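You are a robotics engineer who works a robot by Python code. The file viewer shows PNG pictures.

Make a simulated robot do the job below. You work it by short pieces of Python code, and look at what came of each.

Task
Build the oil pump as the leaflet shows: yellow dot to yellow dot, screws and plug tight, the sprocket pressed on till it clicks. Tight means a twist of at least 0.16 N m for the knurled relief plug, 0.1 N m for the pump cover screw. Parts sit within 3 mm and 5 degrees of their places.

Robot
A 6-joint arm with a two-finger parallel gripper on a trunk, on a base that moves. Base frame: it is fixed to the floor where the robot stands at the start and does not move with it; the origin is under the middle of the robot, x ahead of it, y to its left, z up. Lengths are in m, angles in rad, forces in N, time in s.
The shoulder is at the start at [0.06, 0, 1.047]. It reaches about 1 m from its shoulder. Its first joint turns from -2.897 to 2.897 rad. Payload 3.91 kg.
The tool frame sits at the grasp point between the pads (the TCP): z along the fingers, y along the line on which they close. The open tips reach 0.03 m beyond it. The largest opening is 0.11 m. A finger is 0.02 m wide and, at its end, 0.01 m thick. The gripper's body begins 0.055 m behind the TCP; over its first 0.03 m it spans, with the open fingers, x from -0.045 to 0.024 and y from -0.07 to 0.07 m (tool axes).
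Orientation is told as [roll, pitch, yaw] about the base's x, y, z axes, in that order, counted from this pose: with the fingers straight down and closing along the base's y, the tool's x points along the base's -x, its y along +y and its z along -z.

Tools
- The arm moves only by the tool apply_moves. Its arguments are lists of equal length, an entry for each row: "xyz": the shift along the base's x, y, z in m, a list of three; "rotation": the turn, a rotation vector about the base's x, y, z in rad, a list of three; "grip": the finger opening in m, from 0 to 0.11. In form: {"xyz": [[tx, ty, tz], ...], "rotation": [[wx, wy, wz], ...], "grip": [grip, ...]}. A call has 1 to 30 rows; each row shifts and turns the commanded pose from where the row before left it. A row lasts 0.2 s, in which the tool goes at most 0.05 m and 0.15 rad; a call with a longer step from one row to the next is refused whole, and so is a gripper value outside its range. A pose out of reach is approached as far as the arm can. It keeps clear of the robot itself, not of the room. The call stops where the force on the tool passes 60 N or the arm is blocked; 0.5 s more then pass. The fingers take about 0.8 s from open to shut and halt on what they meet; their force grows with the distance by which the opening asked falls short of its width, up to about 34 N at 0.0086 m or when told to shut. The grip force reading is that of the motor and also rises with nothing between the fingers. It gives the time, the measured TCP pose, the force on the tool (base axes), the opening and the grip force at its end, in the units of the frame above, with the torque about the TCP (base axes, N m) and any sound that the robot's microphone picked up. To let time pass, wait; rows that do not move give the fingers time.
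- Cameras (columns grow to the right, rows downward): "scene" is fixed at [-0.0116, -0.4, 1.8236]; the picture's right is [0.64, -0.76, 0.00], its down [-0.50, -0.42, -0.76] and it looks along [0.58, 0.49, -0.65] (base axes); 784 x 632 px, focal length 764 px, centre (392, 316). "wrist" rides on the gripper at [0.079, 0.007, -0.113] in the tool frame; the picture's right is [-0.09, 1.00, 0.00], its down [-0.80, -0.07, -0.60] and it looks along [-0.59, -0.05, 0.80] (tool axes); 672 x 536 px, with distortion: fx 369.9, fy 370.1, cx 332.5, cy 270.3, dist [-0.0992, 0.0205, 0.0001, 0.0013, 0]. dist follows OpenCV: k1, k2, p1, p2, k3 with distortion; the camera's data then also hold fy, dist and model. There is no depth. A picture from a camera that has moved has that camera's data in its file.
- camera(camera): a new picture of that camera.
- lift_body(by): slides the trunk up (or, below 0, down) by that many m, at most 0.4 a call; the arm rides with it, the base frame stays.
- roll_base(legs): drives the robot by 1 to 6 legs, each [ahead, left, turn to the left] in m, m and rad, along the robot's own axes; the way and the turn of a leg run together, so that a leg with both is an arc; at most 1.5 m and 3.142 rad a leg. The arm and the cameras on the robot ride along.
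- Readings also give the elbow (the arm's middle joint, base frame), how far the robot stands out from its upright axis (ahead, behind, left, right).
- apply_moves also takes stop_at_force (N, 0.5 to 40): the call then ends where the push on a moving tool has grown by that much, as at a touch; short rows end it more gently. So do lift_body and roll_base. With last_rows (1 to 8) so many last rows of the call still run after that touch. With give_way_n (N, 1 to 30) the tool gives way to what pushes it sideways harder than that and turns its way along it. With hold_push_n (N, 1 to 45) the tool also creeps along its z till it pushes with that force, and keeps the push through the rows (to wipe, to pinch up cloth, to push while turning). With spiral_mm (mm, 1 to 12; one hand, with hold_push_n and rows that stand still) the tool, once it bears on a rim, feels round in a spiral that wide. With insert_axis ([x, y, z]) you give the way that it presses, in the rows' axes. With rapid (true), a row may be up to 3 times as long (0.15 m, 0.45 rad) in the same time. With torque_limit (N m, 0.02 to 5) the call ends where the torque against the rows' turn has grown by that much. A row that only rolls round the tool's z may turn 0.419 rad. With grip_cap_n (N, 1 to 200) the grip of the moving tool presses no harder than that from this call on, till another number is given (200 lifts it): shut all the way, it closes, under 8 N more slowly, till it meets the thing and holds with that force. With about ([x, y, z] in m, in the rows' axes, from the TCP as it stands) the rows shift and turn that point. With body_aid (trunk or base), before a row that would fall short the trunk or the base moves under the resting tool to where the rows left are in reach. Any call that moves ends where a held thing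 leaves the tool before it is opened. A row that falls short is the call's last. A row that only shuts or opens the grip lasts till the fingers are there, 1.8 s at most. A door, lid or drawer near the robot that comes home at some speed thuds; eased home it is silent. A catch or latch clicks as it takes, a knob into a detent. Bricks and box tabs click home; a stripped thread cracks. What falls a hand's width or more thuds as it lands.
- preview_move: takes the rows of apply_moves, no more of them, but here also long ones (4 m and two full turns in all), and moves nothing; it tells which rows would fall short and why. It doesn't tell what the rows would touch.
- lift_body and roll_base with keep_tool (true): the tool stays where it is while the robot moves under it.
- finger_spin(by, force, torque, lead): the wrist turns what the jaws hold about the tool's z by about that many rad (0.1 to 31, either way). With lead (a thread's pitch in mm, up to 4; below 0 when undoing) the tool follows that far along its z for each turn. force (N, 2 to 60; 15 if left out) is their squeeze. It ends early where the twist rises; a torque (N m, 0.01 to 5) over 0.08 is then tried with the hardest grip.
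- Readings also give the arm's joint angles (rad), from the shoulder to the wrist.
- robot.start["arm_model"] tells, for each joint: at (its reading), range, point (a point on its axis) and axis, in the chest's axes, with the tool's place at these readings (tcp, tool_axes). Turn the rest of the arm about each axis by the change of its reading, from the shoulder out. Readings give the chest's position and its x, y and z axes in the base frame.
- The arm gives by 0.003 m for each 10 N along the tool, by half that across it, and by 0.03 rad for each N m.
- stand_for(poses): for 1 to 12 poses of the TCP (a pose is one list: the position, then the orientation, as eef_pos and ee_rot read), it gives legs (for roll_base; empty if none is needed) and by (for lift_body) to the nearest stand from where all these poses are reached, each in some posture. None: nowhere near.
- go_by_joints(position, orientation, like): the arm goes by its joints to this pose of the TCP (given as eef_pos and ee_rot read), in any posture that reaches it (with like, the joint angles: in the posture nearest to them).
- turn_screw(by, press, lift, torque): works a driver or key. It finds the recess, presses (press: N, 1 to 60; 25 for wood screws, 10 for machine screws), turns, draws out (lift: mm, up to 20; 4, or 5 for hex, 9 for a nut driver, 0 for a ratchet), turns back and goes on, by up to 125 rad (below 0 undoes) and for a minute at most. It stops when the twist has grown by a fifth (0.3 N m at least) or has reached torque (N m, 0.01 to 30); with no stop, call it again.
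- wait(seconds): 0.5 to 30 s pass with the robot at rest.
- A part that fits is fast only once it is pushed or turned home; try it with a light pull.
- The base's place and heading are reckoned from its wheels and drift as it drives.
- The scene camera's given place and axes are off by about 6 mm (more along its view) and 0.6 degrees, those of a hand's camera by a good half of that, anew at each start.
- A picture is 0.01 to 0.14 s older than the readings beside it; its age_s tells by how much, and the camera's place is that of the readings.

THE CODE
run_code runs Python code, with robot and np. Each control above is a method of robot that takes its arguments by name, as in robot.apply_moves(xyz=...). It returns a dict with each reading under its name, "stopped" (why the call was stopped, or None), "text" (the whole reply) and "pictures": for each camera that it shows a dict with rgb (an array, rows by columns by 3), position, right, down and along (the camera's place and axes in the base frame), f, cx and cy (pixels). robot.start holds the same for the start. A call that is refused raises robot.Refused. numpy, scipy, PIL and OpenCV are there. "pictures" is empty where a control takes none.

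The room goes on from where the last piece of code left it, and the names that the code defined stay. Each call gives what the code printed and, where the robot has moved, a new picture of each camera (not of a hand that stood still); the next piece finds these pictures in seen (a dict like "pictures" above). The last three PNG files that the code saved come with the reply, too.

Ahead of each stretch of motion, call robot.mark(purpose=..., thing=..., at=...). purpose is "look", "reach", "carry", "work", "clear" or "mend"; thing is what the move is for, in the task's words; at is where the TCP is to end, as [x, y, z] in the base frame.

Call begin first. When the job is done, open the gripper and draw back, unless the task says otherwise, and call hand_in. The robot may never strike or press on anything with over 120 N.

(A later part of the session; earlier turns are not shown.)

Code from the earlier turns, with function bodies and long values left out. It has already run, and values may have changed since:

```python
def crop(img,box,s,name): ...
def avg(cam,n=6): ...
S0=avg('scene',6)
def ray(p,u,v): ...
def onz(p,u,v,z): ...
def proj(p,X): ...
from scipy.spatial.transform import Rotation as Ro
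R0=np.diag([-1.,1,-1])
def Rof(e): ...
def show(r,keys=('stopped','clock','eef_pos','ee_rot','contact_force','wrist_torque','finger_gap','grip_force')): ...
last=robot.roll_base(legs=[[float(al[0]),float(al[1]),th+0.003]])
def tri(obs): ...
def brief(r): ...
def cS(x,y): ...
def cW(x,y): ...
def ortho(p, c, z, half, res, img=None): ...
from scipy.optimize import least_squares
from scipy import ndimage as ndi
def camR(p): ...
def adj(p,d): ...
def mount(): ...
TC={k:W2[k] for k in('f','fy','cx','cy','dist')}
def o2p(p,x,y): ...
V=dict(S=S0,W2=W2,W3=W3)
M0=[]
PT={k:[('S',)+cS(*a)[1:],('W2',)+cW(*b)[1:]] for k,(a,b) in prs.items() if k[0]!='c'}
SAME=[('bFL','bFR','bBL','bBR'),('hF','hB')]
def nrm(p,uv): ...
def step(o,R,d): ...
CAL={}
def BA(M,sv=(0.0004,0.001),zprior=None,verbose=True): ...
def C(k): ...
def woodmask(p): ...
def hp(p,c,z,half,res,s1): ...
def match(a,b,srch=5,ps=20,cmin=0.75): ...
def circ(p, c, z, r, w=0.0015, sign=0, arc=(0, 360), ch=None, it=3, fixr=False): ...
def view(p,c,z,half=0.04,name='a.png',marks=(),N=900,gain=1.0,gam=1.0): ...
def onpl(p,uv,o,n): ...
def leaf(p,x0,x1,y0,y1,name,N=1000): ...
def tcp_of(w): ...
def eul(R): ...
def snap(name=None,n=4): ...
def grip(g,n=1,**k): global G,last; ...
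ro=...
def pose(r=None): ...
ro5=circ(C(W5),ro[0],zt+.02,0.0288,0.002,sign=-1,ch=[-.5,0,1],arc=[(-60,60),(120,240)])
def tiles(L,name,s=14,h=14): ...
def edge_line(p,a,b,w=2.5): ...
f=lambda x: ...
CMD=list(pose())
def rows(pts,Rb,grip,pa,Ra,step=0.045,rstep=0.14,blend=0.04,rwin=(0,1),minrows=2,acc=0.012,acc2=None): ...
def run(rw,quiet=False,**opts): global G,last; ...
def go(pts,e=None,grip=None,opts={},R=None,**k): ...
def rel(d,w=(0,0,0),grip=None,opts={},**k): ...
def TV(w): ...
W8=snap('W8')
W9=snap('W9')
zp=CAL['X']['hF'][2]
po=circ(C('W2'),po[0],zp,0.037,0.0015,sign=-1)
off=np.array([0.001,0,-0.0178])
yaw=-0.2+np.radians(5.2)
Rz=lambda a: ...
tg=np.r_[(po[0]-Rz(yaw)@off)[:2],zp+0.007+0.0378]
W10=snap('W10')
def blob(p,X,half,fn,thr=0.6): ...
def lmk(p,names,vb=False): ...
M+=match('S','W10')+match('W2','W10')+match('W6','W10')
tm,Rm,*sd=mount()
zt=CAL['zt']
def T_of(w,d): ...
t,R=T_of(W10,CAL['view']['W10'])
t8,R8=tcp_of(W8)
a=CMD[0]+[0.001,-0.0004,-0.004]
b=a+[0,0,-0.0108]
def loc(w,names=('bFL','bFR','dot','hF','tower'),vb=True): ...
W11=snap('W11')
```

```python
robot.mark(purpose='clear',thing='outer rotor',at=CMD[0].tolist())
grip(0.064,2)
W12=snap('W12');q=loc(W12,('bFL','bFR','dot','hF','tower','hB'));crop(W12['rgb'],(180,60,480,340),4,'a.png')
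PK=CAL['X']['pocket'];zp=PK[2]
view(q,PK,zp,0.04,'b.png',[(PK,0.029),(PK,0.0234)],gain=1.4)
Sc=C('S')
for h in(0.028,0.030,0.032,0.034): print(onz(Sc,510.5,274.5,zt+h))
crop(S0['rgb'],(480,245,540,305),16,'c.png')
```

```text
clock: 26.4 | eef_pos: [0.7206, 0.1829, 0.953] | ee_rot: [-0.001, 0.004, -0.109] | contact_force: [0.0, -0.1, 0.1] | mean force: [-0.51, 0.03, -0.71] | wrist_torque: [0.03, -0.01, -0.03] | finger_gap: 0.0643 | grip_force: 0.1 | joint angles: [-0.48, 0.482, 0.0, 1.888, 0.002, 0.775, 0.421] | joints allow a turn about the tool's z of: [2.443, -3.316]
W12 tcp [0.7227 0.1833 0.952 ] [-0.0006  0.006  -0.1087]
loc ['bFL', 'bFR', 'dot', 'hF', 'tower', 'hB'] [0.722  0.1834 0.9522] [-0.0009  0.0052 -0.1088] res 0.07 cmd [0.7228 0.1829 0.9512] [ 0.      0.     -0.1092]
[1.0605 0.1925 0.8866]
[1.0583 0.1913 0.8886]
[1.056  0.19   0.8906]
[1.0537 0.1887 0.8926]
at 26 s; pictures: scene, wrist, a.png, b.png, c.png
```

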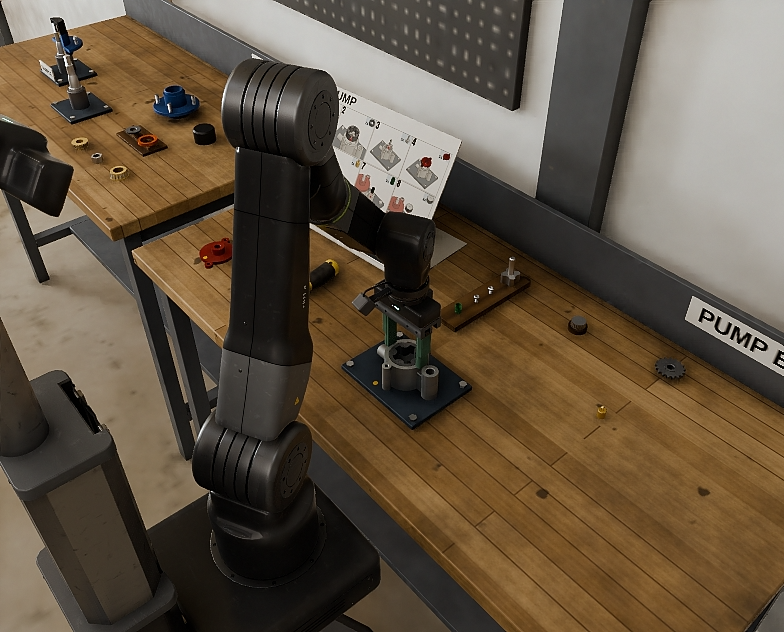

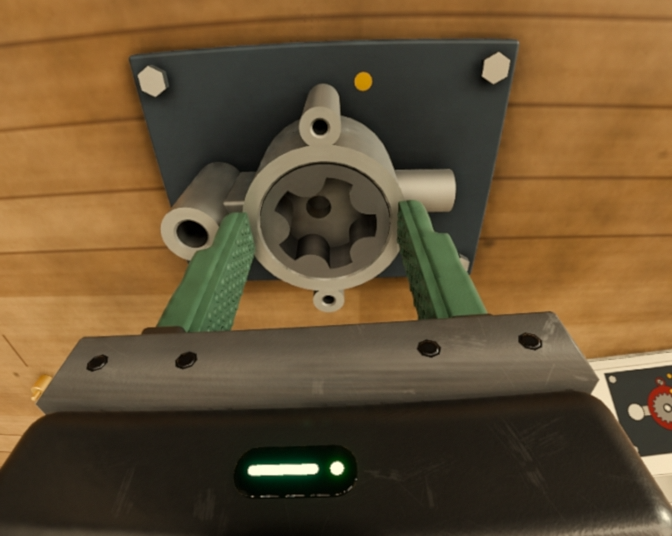

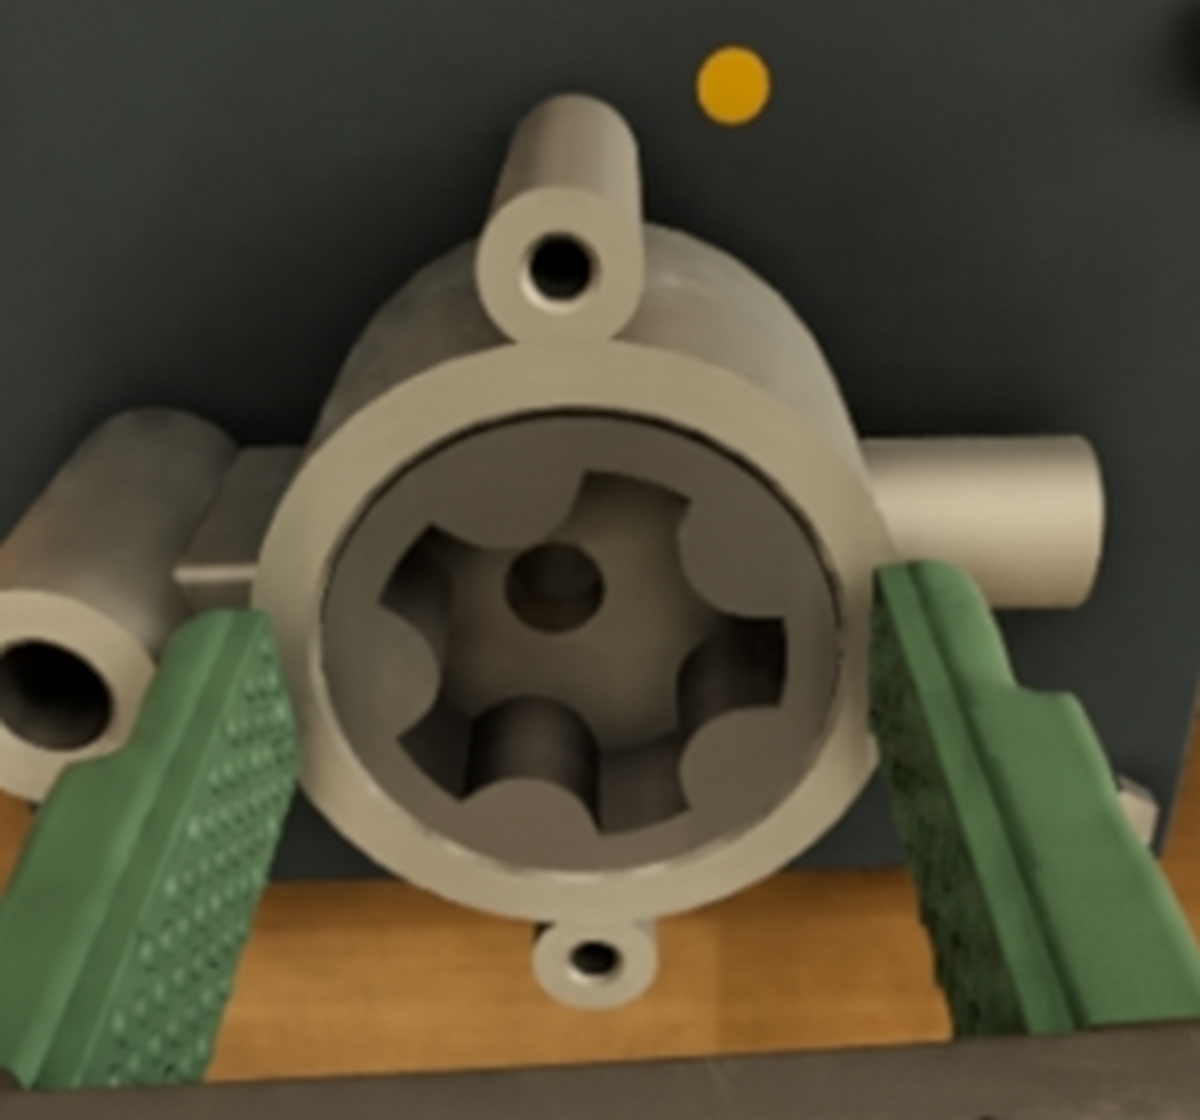

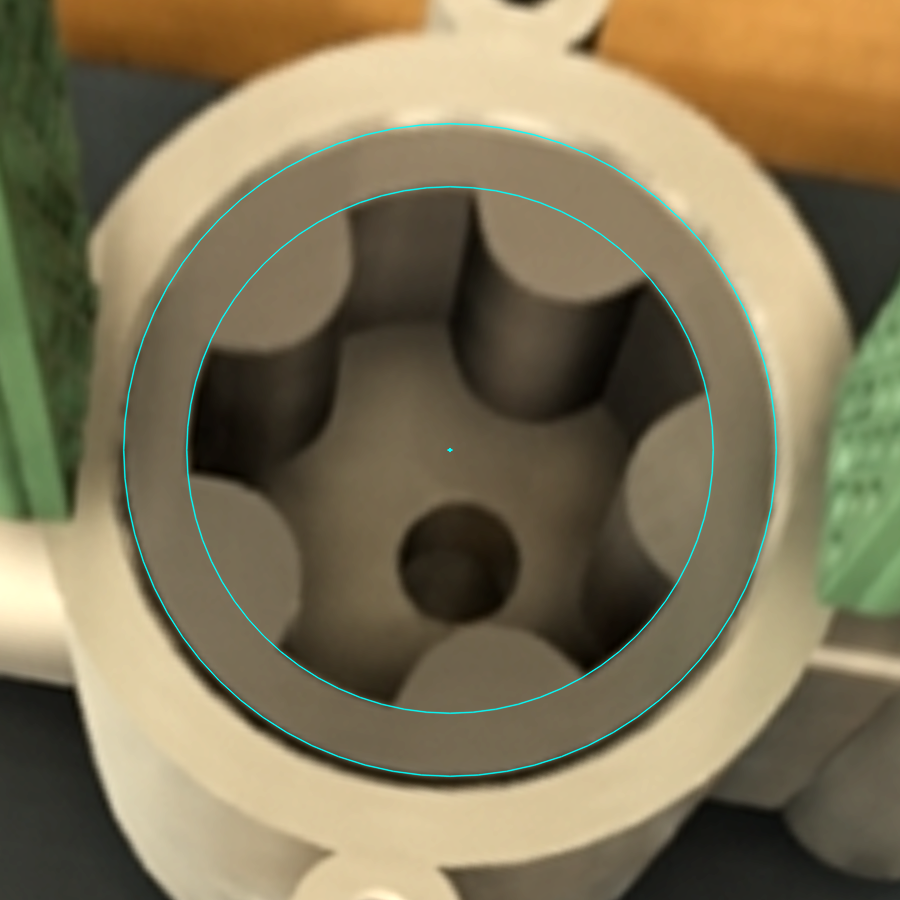

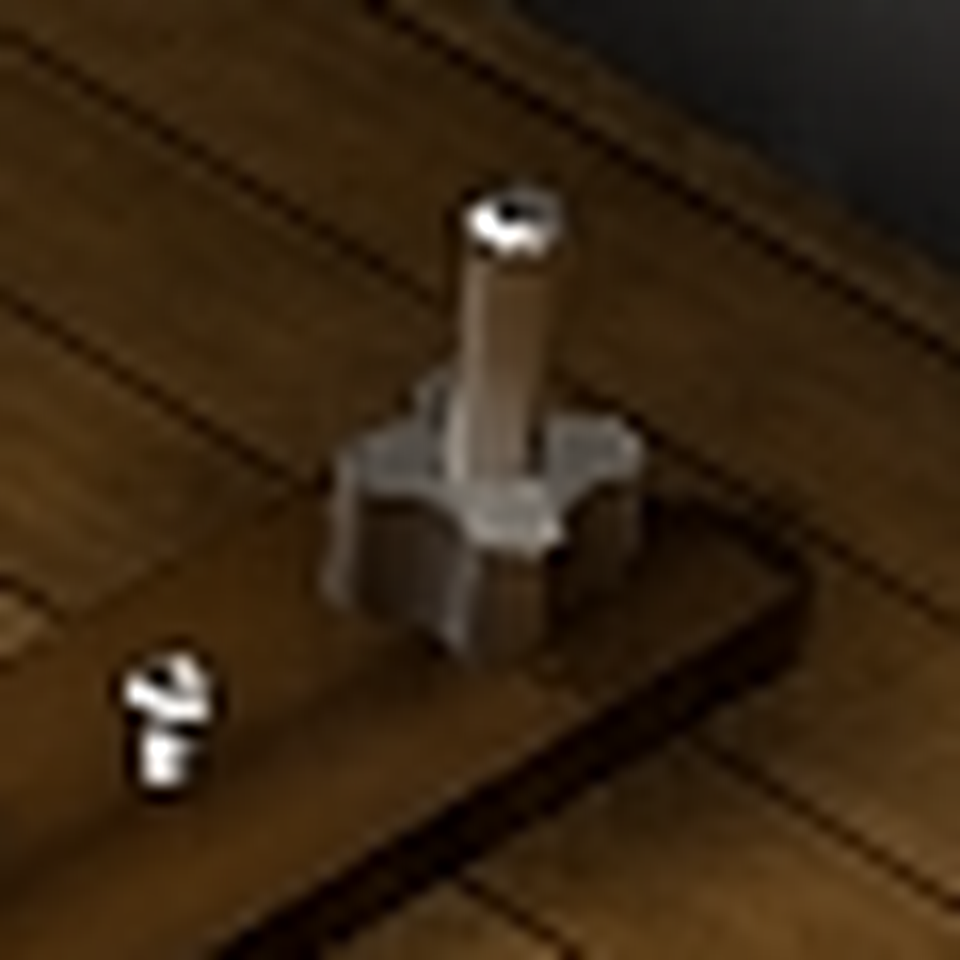

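```python
q12=q
X=onz(q12,180+555/4,60+587/4,zp-.0203);sh=circ(q12,X,zp-.0203,0.0062,0.001,sign=1);sh2=circ(C('W2'),X,zp-.0203,0.0062,0.001,sign=1);print(sh,sh2)
def height(p,uv,xy):
    d=ray(p,*uv);o=p['position'];t=((np.array(xy[:2])-o[:2])@d[:2])/(d[:2]@d[:2]);return o+t*d
print(height(Sc,(512,258.3),(1.057,0.1905)))
tg=np.array([1.057,0.1905,0.985])
robot.mark(purpose='reach',thing='inner rotor',at=tg.tolist())
go([CMD[0]+[0,0,0.045],tg],e=[0,0,-0.16],grip=lambda f:0.064 if f<0.15 else 0.03,blend=0.04)
W13=snap('W13');crop(W13['rgb'],(200,0,460,300),4,'a.png')
```

```text
(array([0.7227, 0.1802, 0.9002]), 0.00619, 2e-05) (array([0.7227, 0.1802, 0.9002]), 0.00612, 4e-05)
[1.0564 0.1915 0.9297]
clock: 29.3 | eef_pos: [1.057, 0.1916, 0.9865] | ee_rot: [0.0, -0.002, -0.158] | contact_force: [-1.1, 0.7, 0.7] | wrist_torque: [0.03, 0.02, -0.03] | finger_gap: 0.0302 | grip_force: 0.1 | joint angles: [-0.344, 1.075, 0.0, 0.642, 0.0, 1.419, 0.335] | joints allow a turn about the tool's z of: [2.618, -3.316]
W13 tcp [1.0579 0.1908 0.9856] [-0.0003 -0.001  -0.1606]
at 29 s; pictures: scene, wrist, a.png
```

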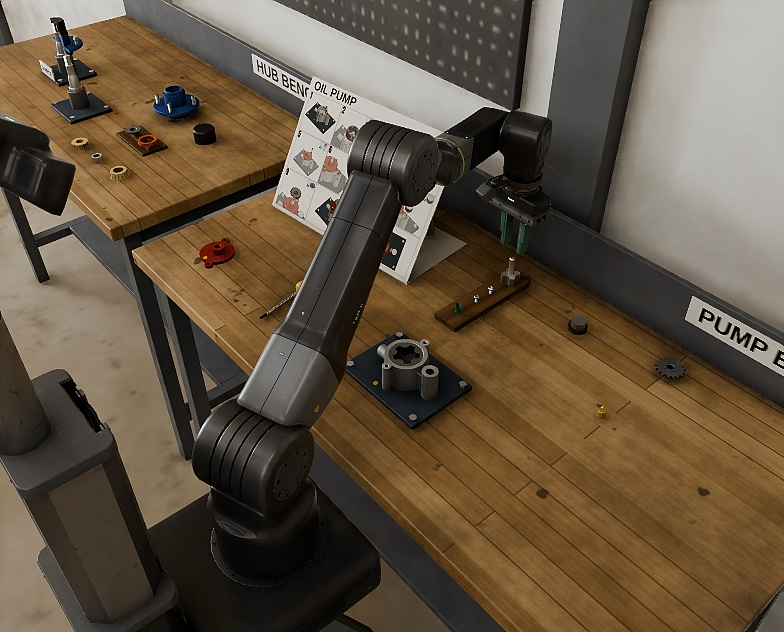

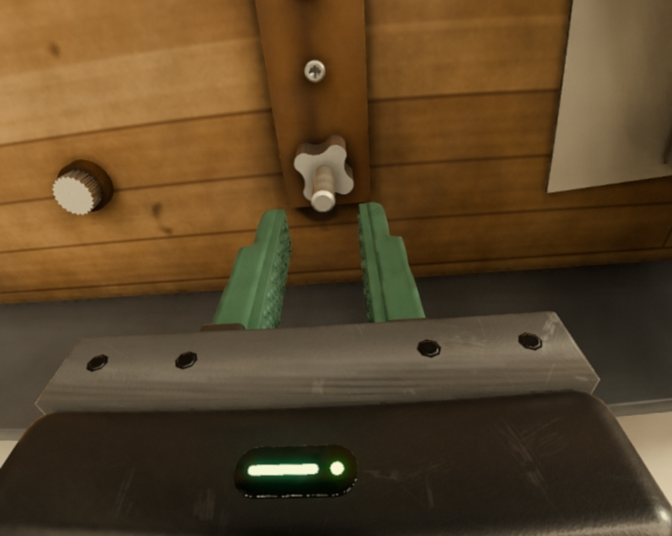

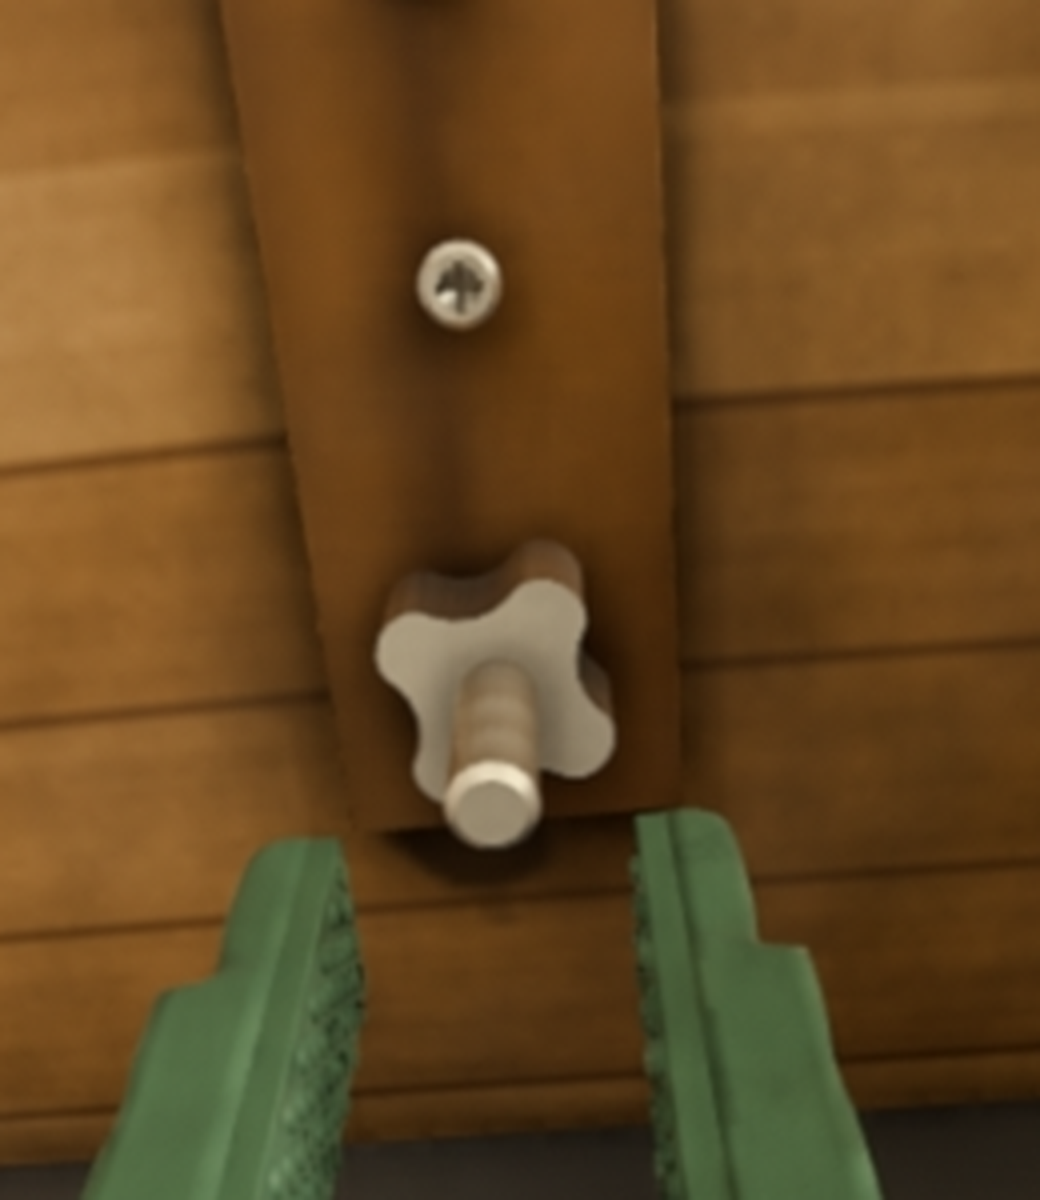

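```python
def locT(w,name,refs=('S',),vb=True):
    # refine one view's pose against the bench texture
    V[name]=w;CAL['view'][name]=np.zeros(6);m=[]
    for r_ in refs: m+=match(r_,name)
    MM[name]=m
    if len(m)>=3:
        A=np.array([onz(C(a),*ua,CAL['zt'])[:2] for a,ua,b,ub,Wt in m]);nb=nrm(w,[x[3] for x in m]);Wt=np.array([x[4] for x in m])
        def f(d):
            o,R=step(*step(w['position'],camR(w),d),CAL['he']);D=nb@R.T
            return np.r_[np.einsum('nij,nj->ni',Wt,o[:2]+D[:,:2]*((CAL['zt']-o[2])/D[:,2:])-A).ravel(),d[:3]/.0008,d[3:]/.001]
        CAL['view'][name]=least_squares(f,np.zeros(6),x_scale=1e-3,loss='soft_l1').x
    q=C(name);q['t'],q['Rt']=T_of(w,CAL['view'][name])
    if vb: print('locT',CAL['view'][name],q['t'],eul(q['Rt']),'cmd',CMD[0],eul(CMD[1]))
    return q
MM={}
q13=locT(W13,'W13')
top=tri([(q13,200+492.5/4,808/4),(Sc,512,258.2)]);print('shaft top',top)
print('screw2',tri([(q13,200+459/4,285/4),(Sc,480+168/16,245+685/16)]))
print('plug',tri([(q13,74,195),(Sc,550+201/7,300+145/7)]))
for z in (0.887,0.889,0.891,0.893): print(z,onz(q13,200+496/4,695/4,z))
view(q13,top[0],0.8905,0.025,'a.png',[(top[0],0.018),(top[0],0.006)])
view(Sc,top[0],0.8905,0.025,'b.png',[(top[0],0.018),(top[0],0.006)])
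crop(W13['rgb'],(30,140,140,240),8,'c.png')
```

```text
S W13 34
locT [ 0.0008 -0.0006 -0.0012  0.0002  0.0011 -0.0005] [1.057  0.1921 0.9861] [ 0.0003 -0.0008 -0.1596] cmd [1.057  0.1905 0.985 ] [ 0.    0.   -0.16]
shaft top (array([1.0572, 0.1914, 0.9297]), [array([ 0.5, -1. ]), array([ 0.3, -0.1])])
screw2 (array([1.0032, 0.1999, 0.8841]), [array([ 0.8, -1.1]), array([ 0.4, -0. ])])
plug (array([1.0343, 0.0218, 0.879 ]), [array([-0.1,  0.2]), array([-0.1,  0. ])])
0.887 [1.0595 0.1903 0.887 ]
0.889 [1.0588 0.1905 0.889 ]
0.891 [1.058  0.1907 0.891 ]
0.893 [1.0573 0.191  0.893 ]
at 29 s; pictures: a.png, b.png, c.png
```

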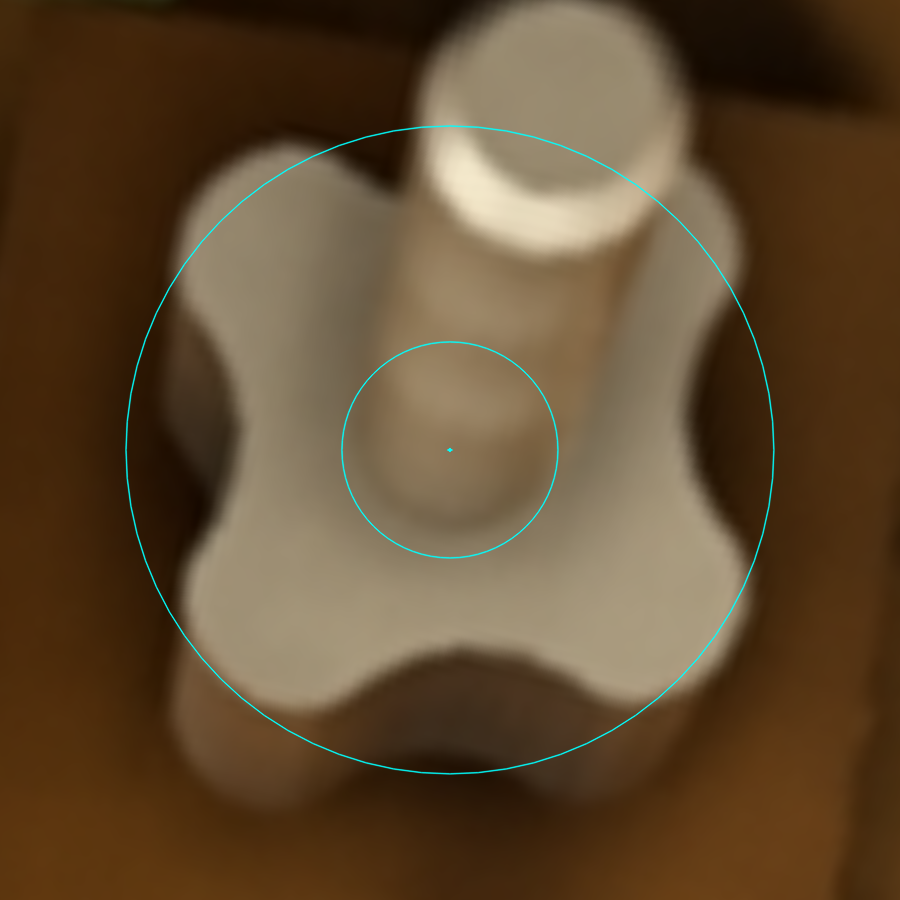

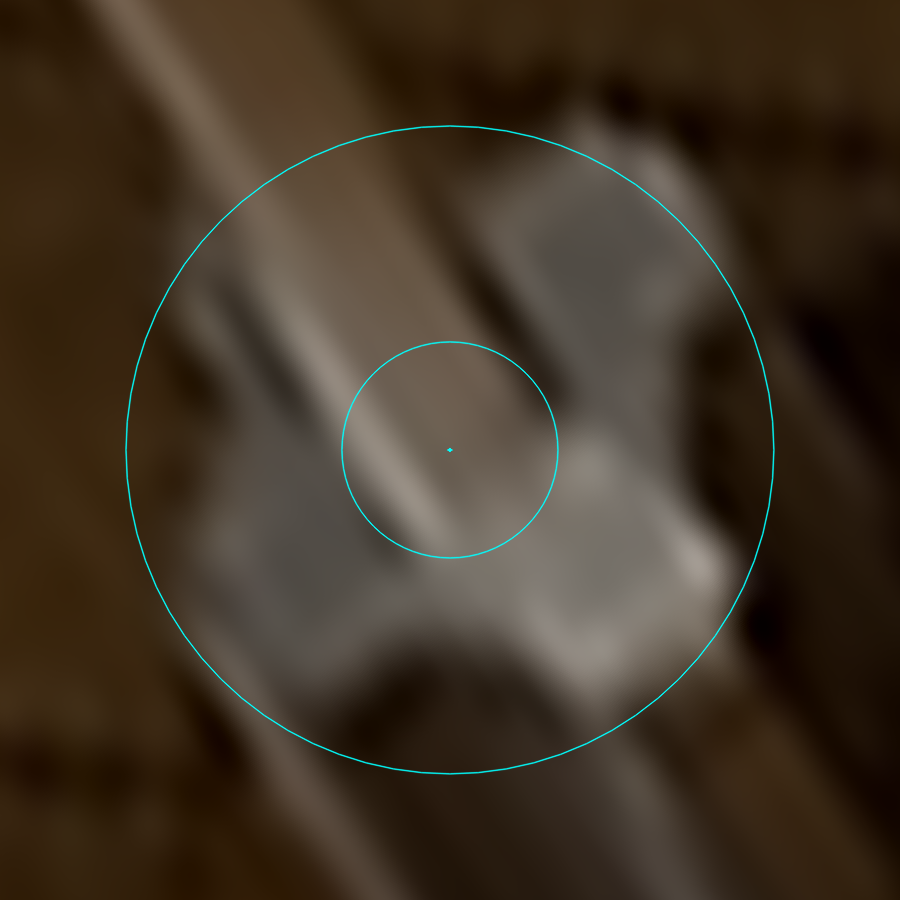

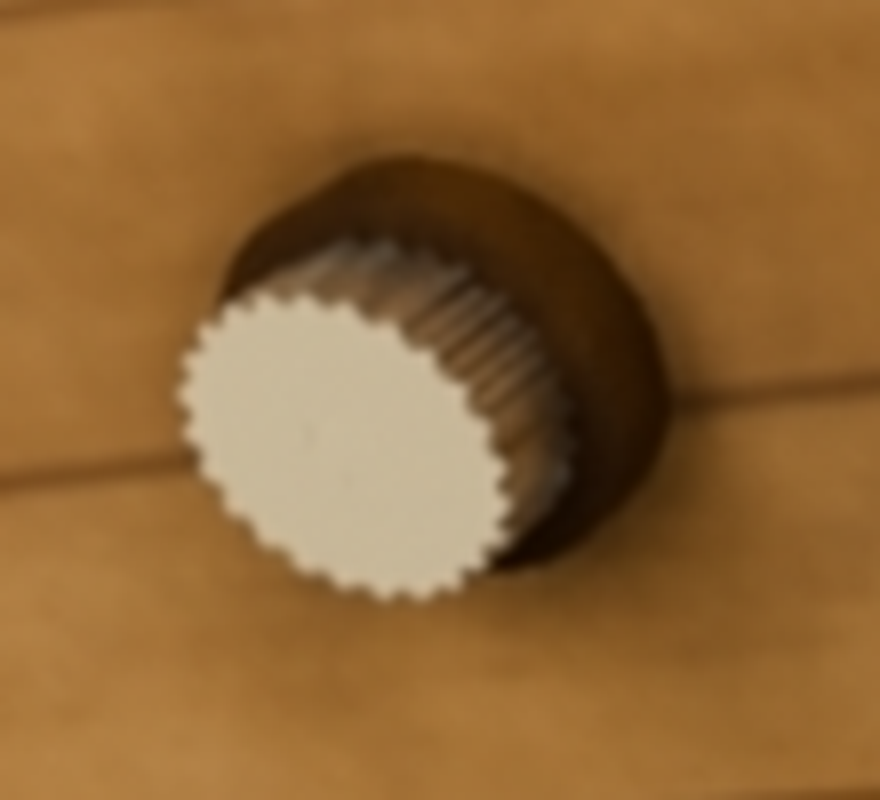

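```python
def contour(p,c,z,angs,r0,r1,ch=(0,0,1)):
    im=p['rgb'].astype(float)@np.array(ch,float);E=[]
    for a in np.radians(angs):
        rr=np.linspace(r0,r1,200);Q=np.c_[c[0]+rr*np.cos(a),c[1]+rr*np.sin(a),np.full(200,z)]
        I=ndi.map_coordinates(im,(proj(p,Q)-.5)[:,::-1].T,order=3);E.append(Q[np.gradient(I).argmin(),:2])
    return np.array(E)
def lobe_r(a,co): return co[0]+sum(co[k]*np.cos(4*k*a) for k in range(1,len(co)))
E=contour(q13,[1.058,0.1908],0.891,np.arange(25,300,2.),0.0105,0.0205)
def f(x):
    d=E-x[:2];return np.linalg.norm(d,axis=1)-lobe_r(np.arctan2(d[:,1],d[:,0])-x[2],x[3:])
s=least_squares(f,[1.058,0.1908,0.81,.0155,.003,0,0],x_scale=[1e-3,1e-3,.05]+[1e-3]*4,loss='cauchy',f_scale=1e-4,gtol=1e-15);print(s.x,np.degrees(s.x[2]),np.median(abs(s.fun)));LOB=s.x[3:]
tg=np.array([1.0578,0.1905,0.9285])
robot.mark(purpose='reach',thing='inner rotor',at=tg.tolist())
go([tg],e=[0,0,-0.10],grip=0.024,acc=0.008)
W14=snap('W14');q14=locT(W14,'W14',('S','W13'))
def fitlobe(p,c,z,a0,angs,free=False):
    E=contour(p,c,z,angs,0.0105,0.0205)
    def f(x):
        d=E-x[:2];return np.linalg.norm(d,axis=1)-(x[3] if free else 1)*lobe_r(np.arctan2(d[:,1],d[:,0])-x[2],LOB)
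    s=least_squares(f,[c[0],c[1],a0,1],x_scale=[1e-3,1e-3,.05,.05],loss='cauchy',f_scale=1e-4,gtol=1e-15)
    print('lobes',s.x[:2],round(np.degrees(s.x[2]),2),s.x[3],np.median(abs(s.fun)));return s.x
x=fitlobe(q14,[1.058,0.1908],0.891,0.81,np.arange(60,280,2.),True)
crop(W14['rgb'],(200,0,460,330),3.5,'a.png')
```

```text
[ 1.0585  0.1908  0.8043  0.0158  0.0037  0.0001 -0.0003] 46.08539809116245 7.927693099094458e-05
clock: 30.8 | eef_pos: [1.0573, 0.1904, 0.9293] | ee_rot: [-0.005, 0.003, -0.101] | contact_force: [0.2, -0.8, 0.7] | wrist_torque: [0.0, 0.02, -0.02] | finger_gap: 0.0239 | grip_force: 0.1 | joint angles: [-0.344, 1.133, 0.0, 0.688, -0.002, 1.323, 0.278] | joints allow a turn about the tool's z of: [2.618, -3.142]
W14 tcp [1.0577 0.1903 0.9302] [-0.0036  0.0049 -0.1019]
S W14 24
W13 W14 31
locT [ 0.0009 -0.0006  0.0002  0.0006  0.0012 -0.0003] [1.0575 0.1914 0.9296] [-0.0028  0.0054 -0.1009] cmd [1.0578 0.1905 0.9285] [ 0.   0.  -0.1]
lobes [1.0585 0.1907] 45.93 0.996146832948111 0.00014171072470204812
at 31 s; pictures: scene, wrist, a.png
```

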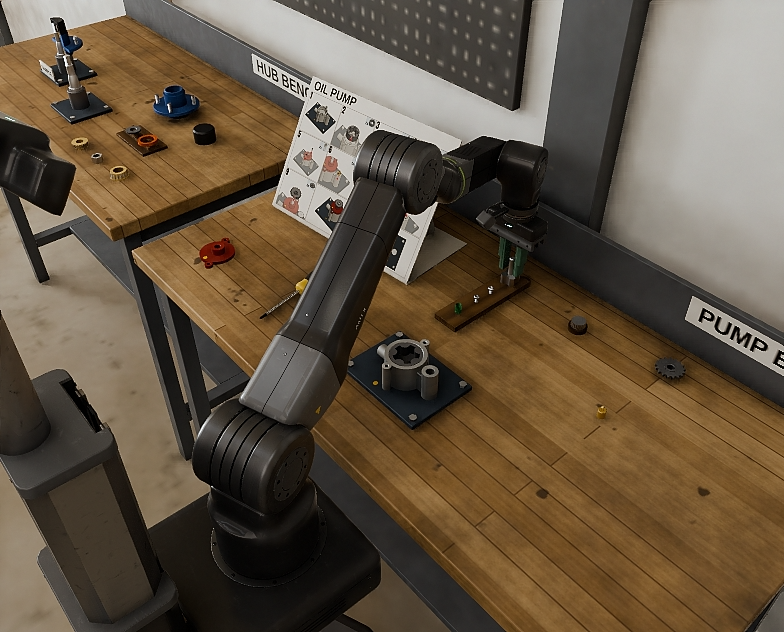

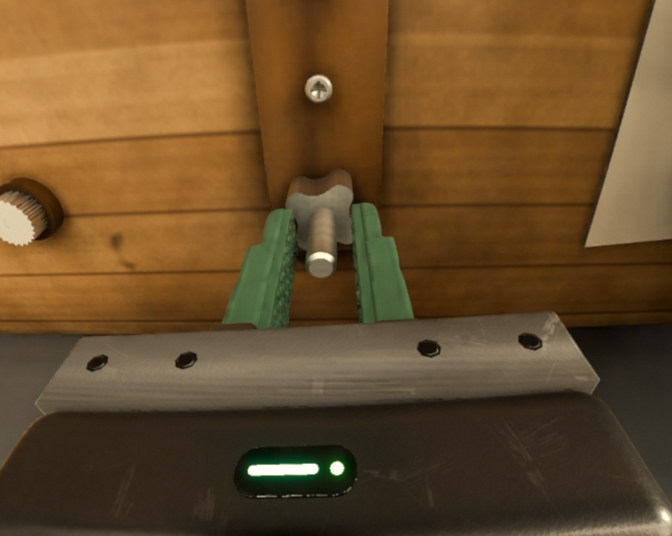

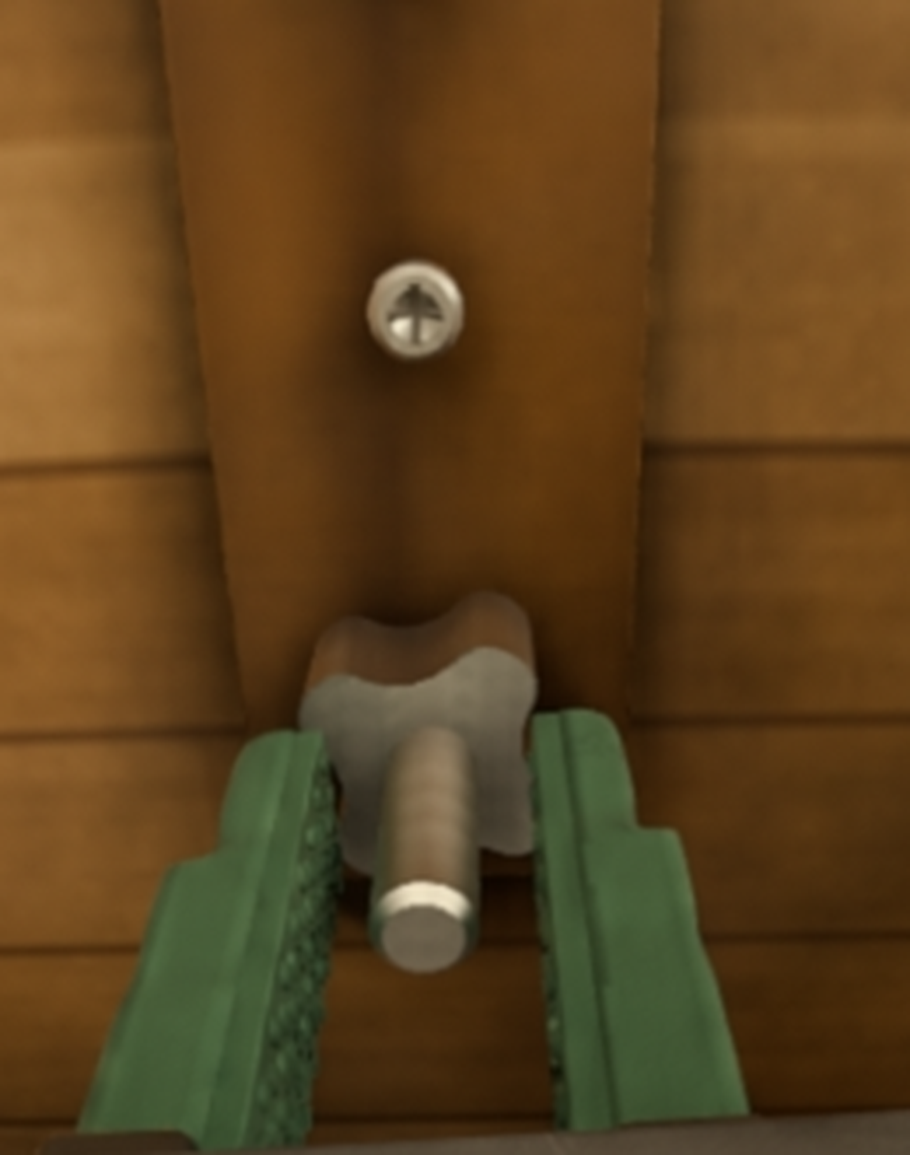

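```python
print('shaft top',tri([(q13,200+492.5/4,808/4),(q14,200+424/3.5,938/3.5),(Sc,512,258.2)]))
print('screw2',tri([(q13,200+459/4,285/4),(q14,200+415/3.5,312/3.5),(Sc,480+168/16,245+685/16)]))
grip(0.0,2)
W15=snap('W15');q15=locT(W15,'W15',('W14',))
x=fitlobe(q15,[1.058,0.1908],0.891,0.81,np.arange(125,235,1.5))
xt=fitlobe(TV(W15),[0.001,0],0.891-q15['t'][2],0.9,np.arange(130,240,1.5));zr=0.891-q15['t'][2]
SH=np.array([0.7227,0.1802,zp])
if 0.009<last['finger_gap']<0.014:
    yaw=np.radians(35.5)-xt[2]
    tg=np.r_[(SH-Rz(yaw)@[xt[0],xt[1],0])[:2],zp+0.005+0.02-zr]
    robot.mark(purpose='carry',thing='inner rotor',at=tg.tolist())
    go([CMD[0]+[0,0,0.06],[tg[0],tg[1],1.02],tg],e=[0,0,yaw],blend=[0.04,0.03],acc=0.006,step=0.035)
    W16=snap('W16');q16=loc(W16)
    fitlobe(TV(W16),xt[:2],zr,xt[2],np.arange(130,240,1.5))
    crop(W16['rgb'],(220,90,440,330),4.5,'a.png')
```

```text
shaft top (array([1.0573, 0.1913, 0.9301]), [array([ 0.2, -0.4]), array([ 0.5, -1.7]), array([ 0.4, -0.3])])
screw2 (array([1.0033, 0.1996, 0.8842]), [array([ 0.5, -0.8]), array([ 0.8, -0.9]), array([ 0.5, -0. ])])
clock: 31.8 | eef_pos: [1.0569, 0.19, 0.9294] | ee_rot: [0.001, -0.003, -0.101] | contact_force: [1.1, -0.4, 3.0] | mean force: [0.43, -0.06, 0.81] | wrist_torque: [-0.01, -0.03, 0.02] | finger_gap: 0.0117 | grip_force: 34.2 | joint angles: [-0.342, 1.129, 0.0, 0.698, 0.002, 1.309, 0.276] | joints allow a turn about the tool's z of: [2.618, -3.142]
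W15 tcp [1.0582 0.1912 0.9302] [ 0.0023 -0.0032 -0.1006]
W14 W15 42
locT [-0.0004 -0.0012 -0.0002  0.0007  0.0003  0.0007] [1.057  0.1911 0.9296] [ 0.003  -0.0025 -0.1009] cmd [1.0578 0.1905 0.9285] [ 0.   0.  -0.1]
lobes [1.0578 0.1909] 45.95 1.0 7.802996926783469e-05
lobes [ 0.0008 -0.0001] 51.86 1.0 7.960982821320593e-05
clock: 35.7 | eef_pos: [0.7215, 0.1808, 0.9836] | ee_rot: [-0.002, 0.001, -0.28] | contact_force: [-0.3, 0.4, -0.9] | wrist_torque: [0.03, -0.02, 0.01] | finger_gap: 0.0117 | grip_force: 34.0 | joint angles: [-0.475, 0.41, 0.0, 1.864, -0.002, 0.869, 0.586] | joints allow a turn about the tool's z of: [2.269, -3.491]
W16 tcp [0.7212 0.1812 0.985 ] [ 0.0003  0.0026 -0.2801]
loc ['bFL', 'bFR', 'dot', 'hF', 'tower'] [0.7212 0.1807 0.9847] [-0.0007  0.0023 -0.2794] res 0.05 cmd [0.722  0.1805 0.9841] [ 0.      0.     -0.2855]
lobes [ 0.0007 -0.0001] 51.27 1.0 0.0003879350692524222
at 36 s; pictures: scene, wrist, a.png
```

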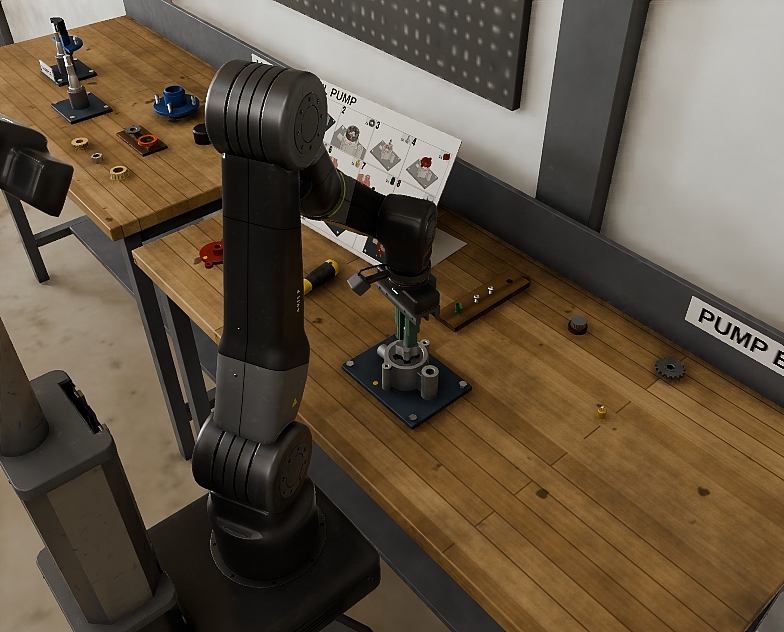

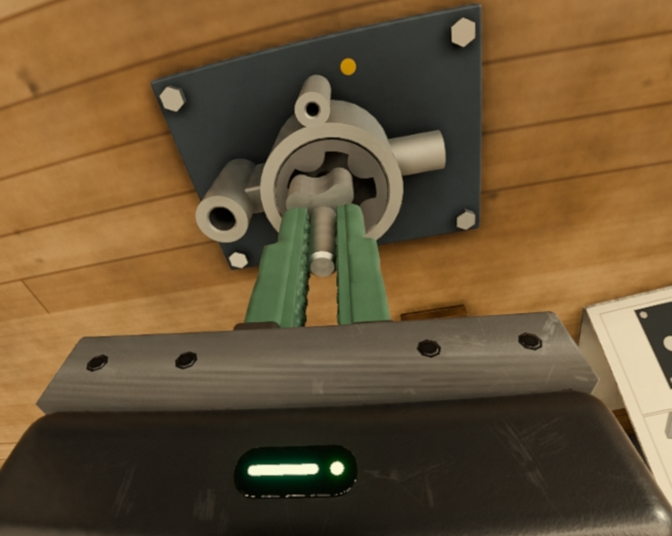

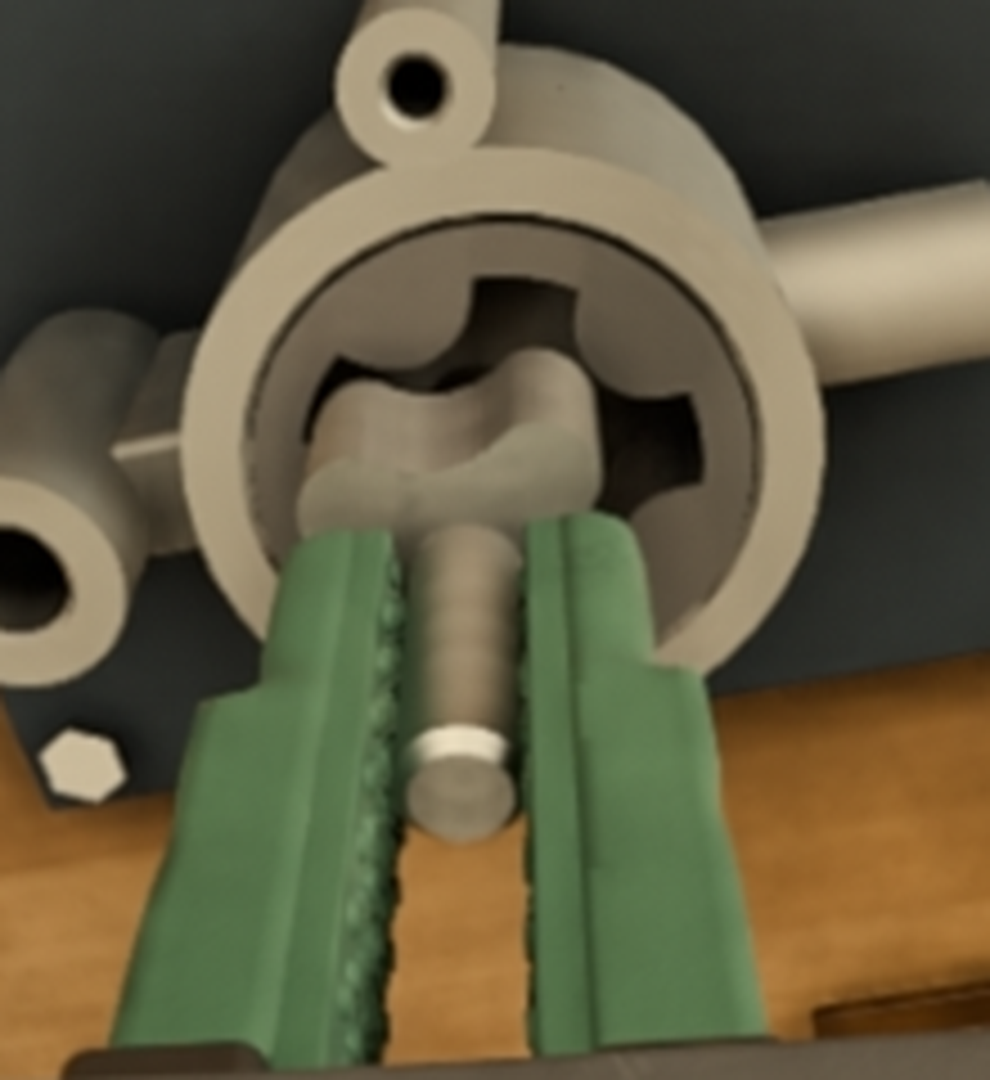

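```python
a=CMD[0]+[0.0011,-0.0002,-0.003];b=a+[0,0,-0.0255]
robot.mark(purpose='carry',thing='inner rotor',at=b.tolist())
go([a,b],blend=0.002,acc=0.002,step=0.003,opts=dict(stop_at_force=5))
W17=snap('W17');q17=loc(W17);crop(W17['rgb'],(220,90,440,330),4.5,'a.png')
```

```text
clock: 38.5 | eef_pos: [0.7222, 0.1812, 0.9588] | ee_rot: [0.0, 0.001, -0.28] | contact_force: [-0.3, 0.7, -1.9] | wrist_torque: [0.03, 0.0, 0.01] | finger_gap: 0.0117 | grip_force: 33.7 | joint angles: [-0.471, 0.466, 0.0, 1.887, 0.002, 0.791, 0.581] | joints allow a turn about the tool's z of: [2.443, -3.491] | stopped in row 11: the force on the tool changed by as much as was asked; the commanded pose now lies on the row's line, as far along as the tool got
W17 tcp [0.7225 0.1801 0.9575] [-0.0004  0.002  -0.2799]
loc ['bFL', 'bFR', 'dot', 'hF', 'tower'] [0.7223 0.1802 0.9586] [ 0.      0.0019 -0.2798] res 0.03 cmd [0.7224 0.1806 0.9582] [-0.0002  0.0015 -0.2799]
at 38 s; pictures: scene, wrist, a.png
```

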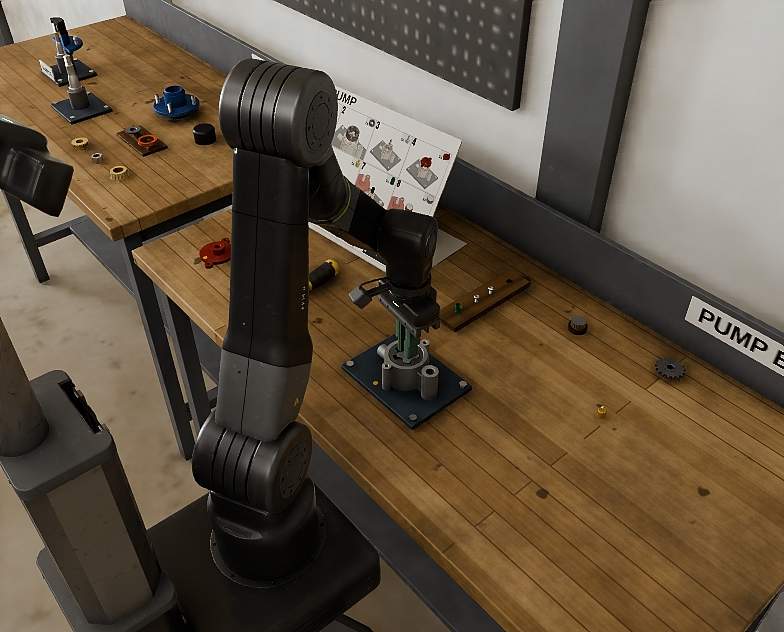

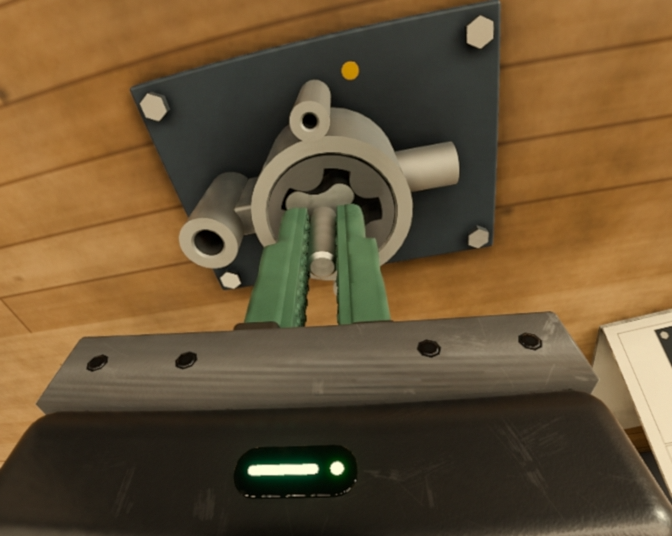

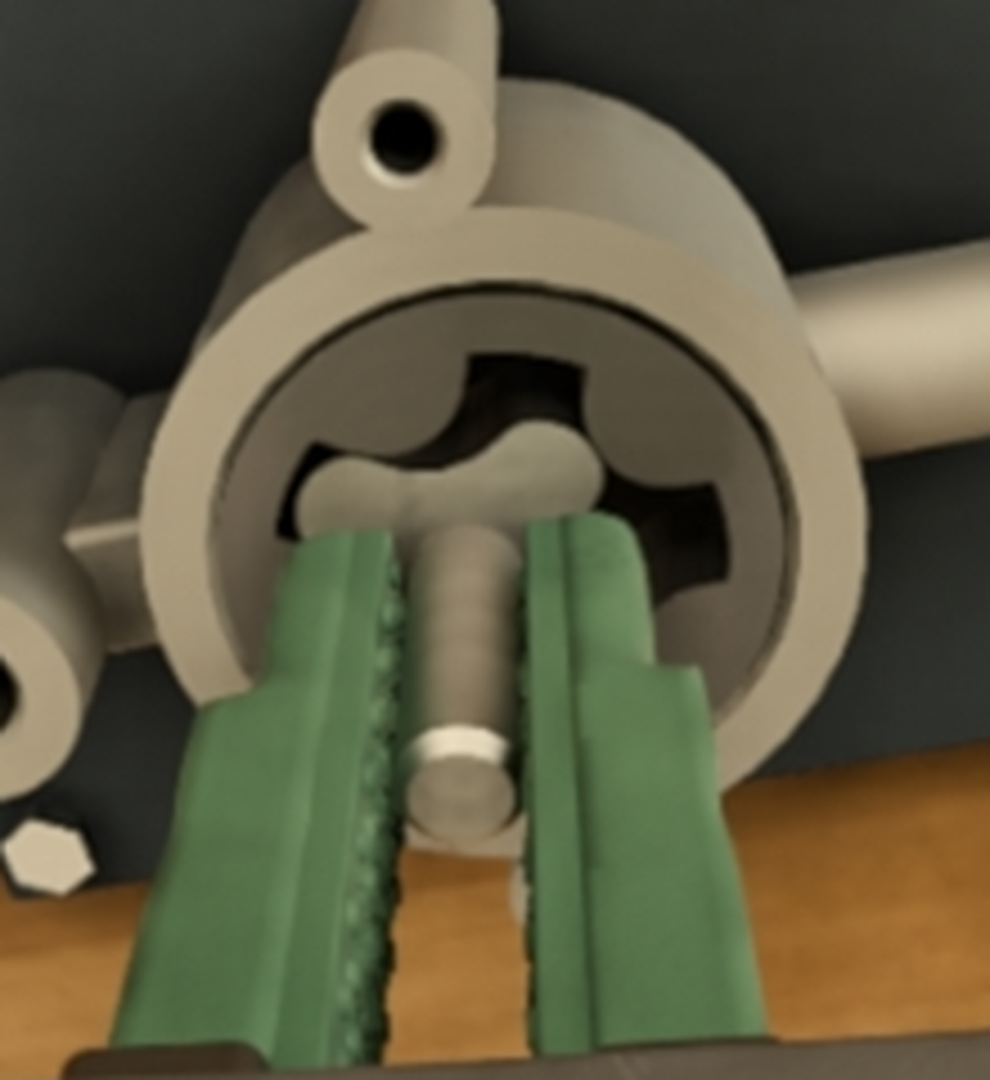

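```python
eF=onz(Sc,180+172/6,215+296/6,zt+.008);eB=onz(Sc,180+273/6,215+149/6,zt+.008);print(eF,eB,np.linalg.norm(eF-eB),np.degrees(np.arctan2(*(eB-eF)[1::-1])))
cy=np.arctan2(*(eB-eF)[1::-1]);hub=(eF+eB)/2+Rz(cy)@[0,-.0035,0];print(hub,height(Sc,(180+229/6,215+189/6),hub))
tg=np.r_[hub[:2],0.955]
robot.mark(purpose='clear',thing='inner rotor',at=(CMD[0]+[0,0,.05]).tolist())
grip(0.03,1)
W18=snap('W18');q18=loc(W18);view(q18,PK,zp,0.04,'b.png',[(SH,0.006)],gain=1.4)
robot.mark(purpose='reach',thing='pump cover',at=tg.tolist())
go([CMD[0]+[0,0,0.07],tg+[0,-0.02,0.05],tg],e=[0,0,cy],grip=0.045,blend=[0.035,0.05])
W19=snap('W19');q19=locT(W19,'W19')
view(q19,hub,zt+.008,0.06,'a.png')
```

```text
[0.7075 0.7005 0.8666] [0.787  0.7412 0.8666] 0.08939734771028345 27.11084537346171
[0.7489 0.7177 0.8666] [0.7495 0.7173 0.8809]
clock: 39.2 | eef_pos: [0.7226, 0.1801, 0.9593] | ee_rot: [0.0, 0.001, -0.28] | contact_force: [0.2, 0.8, -0.3] | mean force: [-0.1, 0.34, -0.48] | wrist_torque: [0.0, 0.0, -0.01] | finger_gap: 0.0304 | grip_force: 0.1 | joint angles: [-0.469, 0.468, 0.0, 1.883, 0.002, 0.792, 0.581] | joints allow a turn about the tool's z of: [2.443, -3.491]
W18 tcp [0.7233 0.1806 0.9586] [ 0.0004  0.0032 -0.2792]
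loc ['bFL', 'bFR', 'dot', 'hF', 'tower'] [0.7229 0.1801 0.9585] [-0.0001  0.0031 -0.2798] res 0.03 cmd [0.7224 0.1806 0.9582] [-0.0002  0.0015 -0.2799]
clock: 43.8 | eef_pos: [0.7468, 0.7191, 0.9546] | ee_rot: [-0.002, -0.005, 0.466] | contact_force: [-0.4, -0.6, 0.3] | wrist_torque: [0.0, -0.03, 0.01] | finger_gap: 0.0446 | grip_force: 0.0 | joint angles: [-1.236, 1.1, 0.0, 0.682, -0.005, 1.354, 0.6] | joints allow a turn about the tool's z of: [2.269, -3.491]
W19 tcp [0.7477 0.7193 0.9557] [-0.002  -0.0049  0.4683]
S W19 40
locT [-0.0003 -0.0007 -0.0001  0.0008 -0.0006 -0.0004] [0.7472 0.7187 0.9552] [-0.0026 -0.004   0.4682] cmd [0.7489 0.7177 0.955 ] [0.     0.     0.4732]
at 44 s; pictures: scene, wrist, b.png, a.png
```

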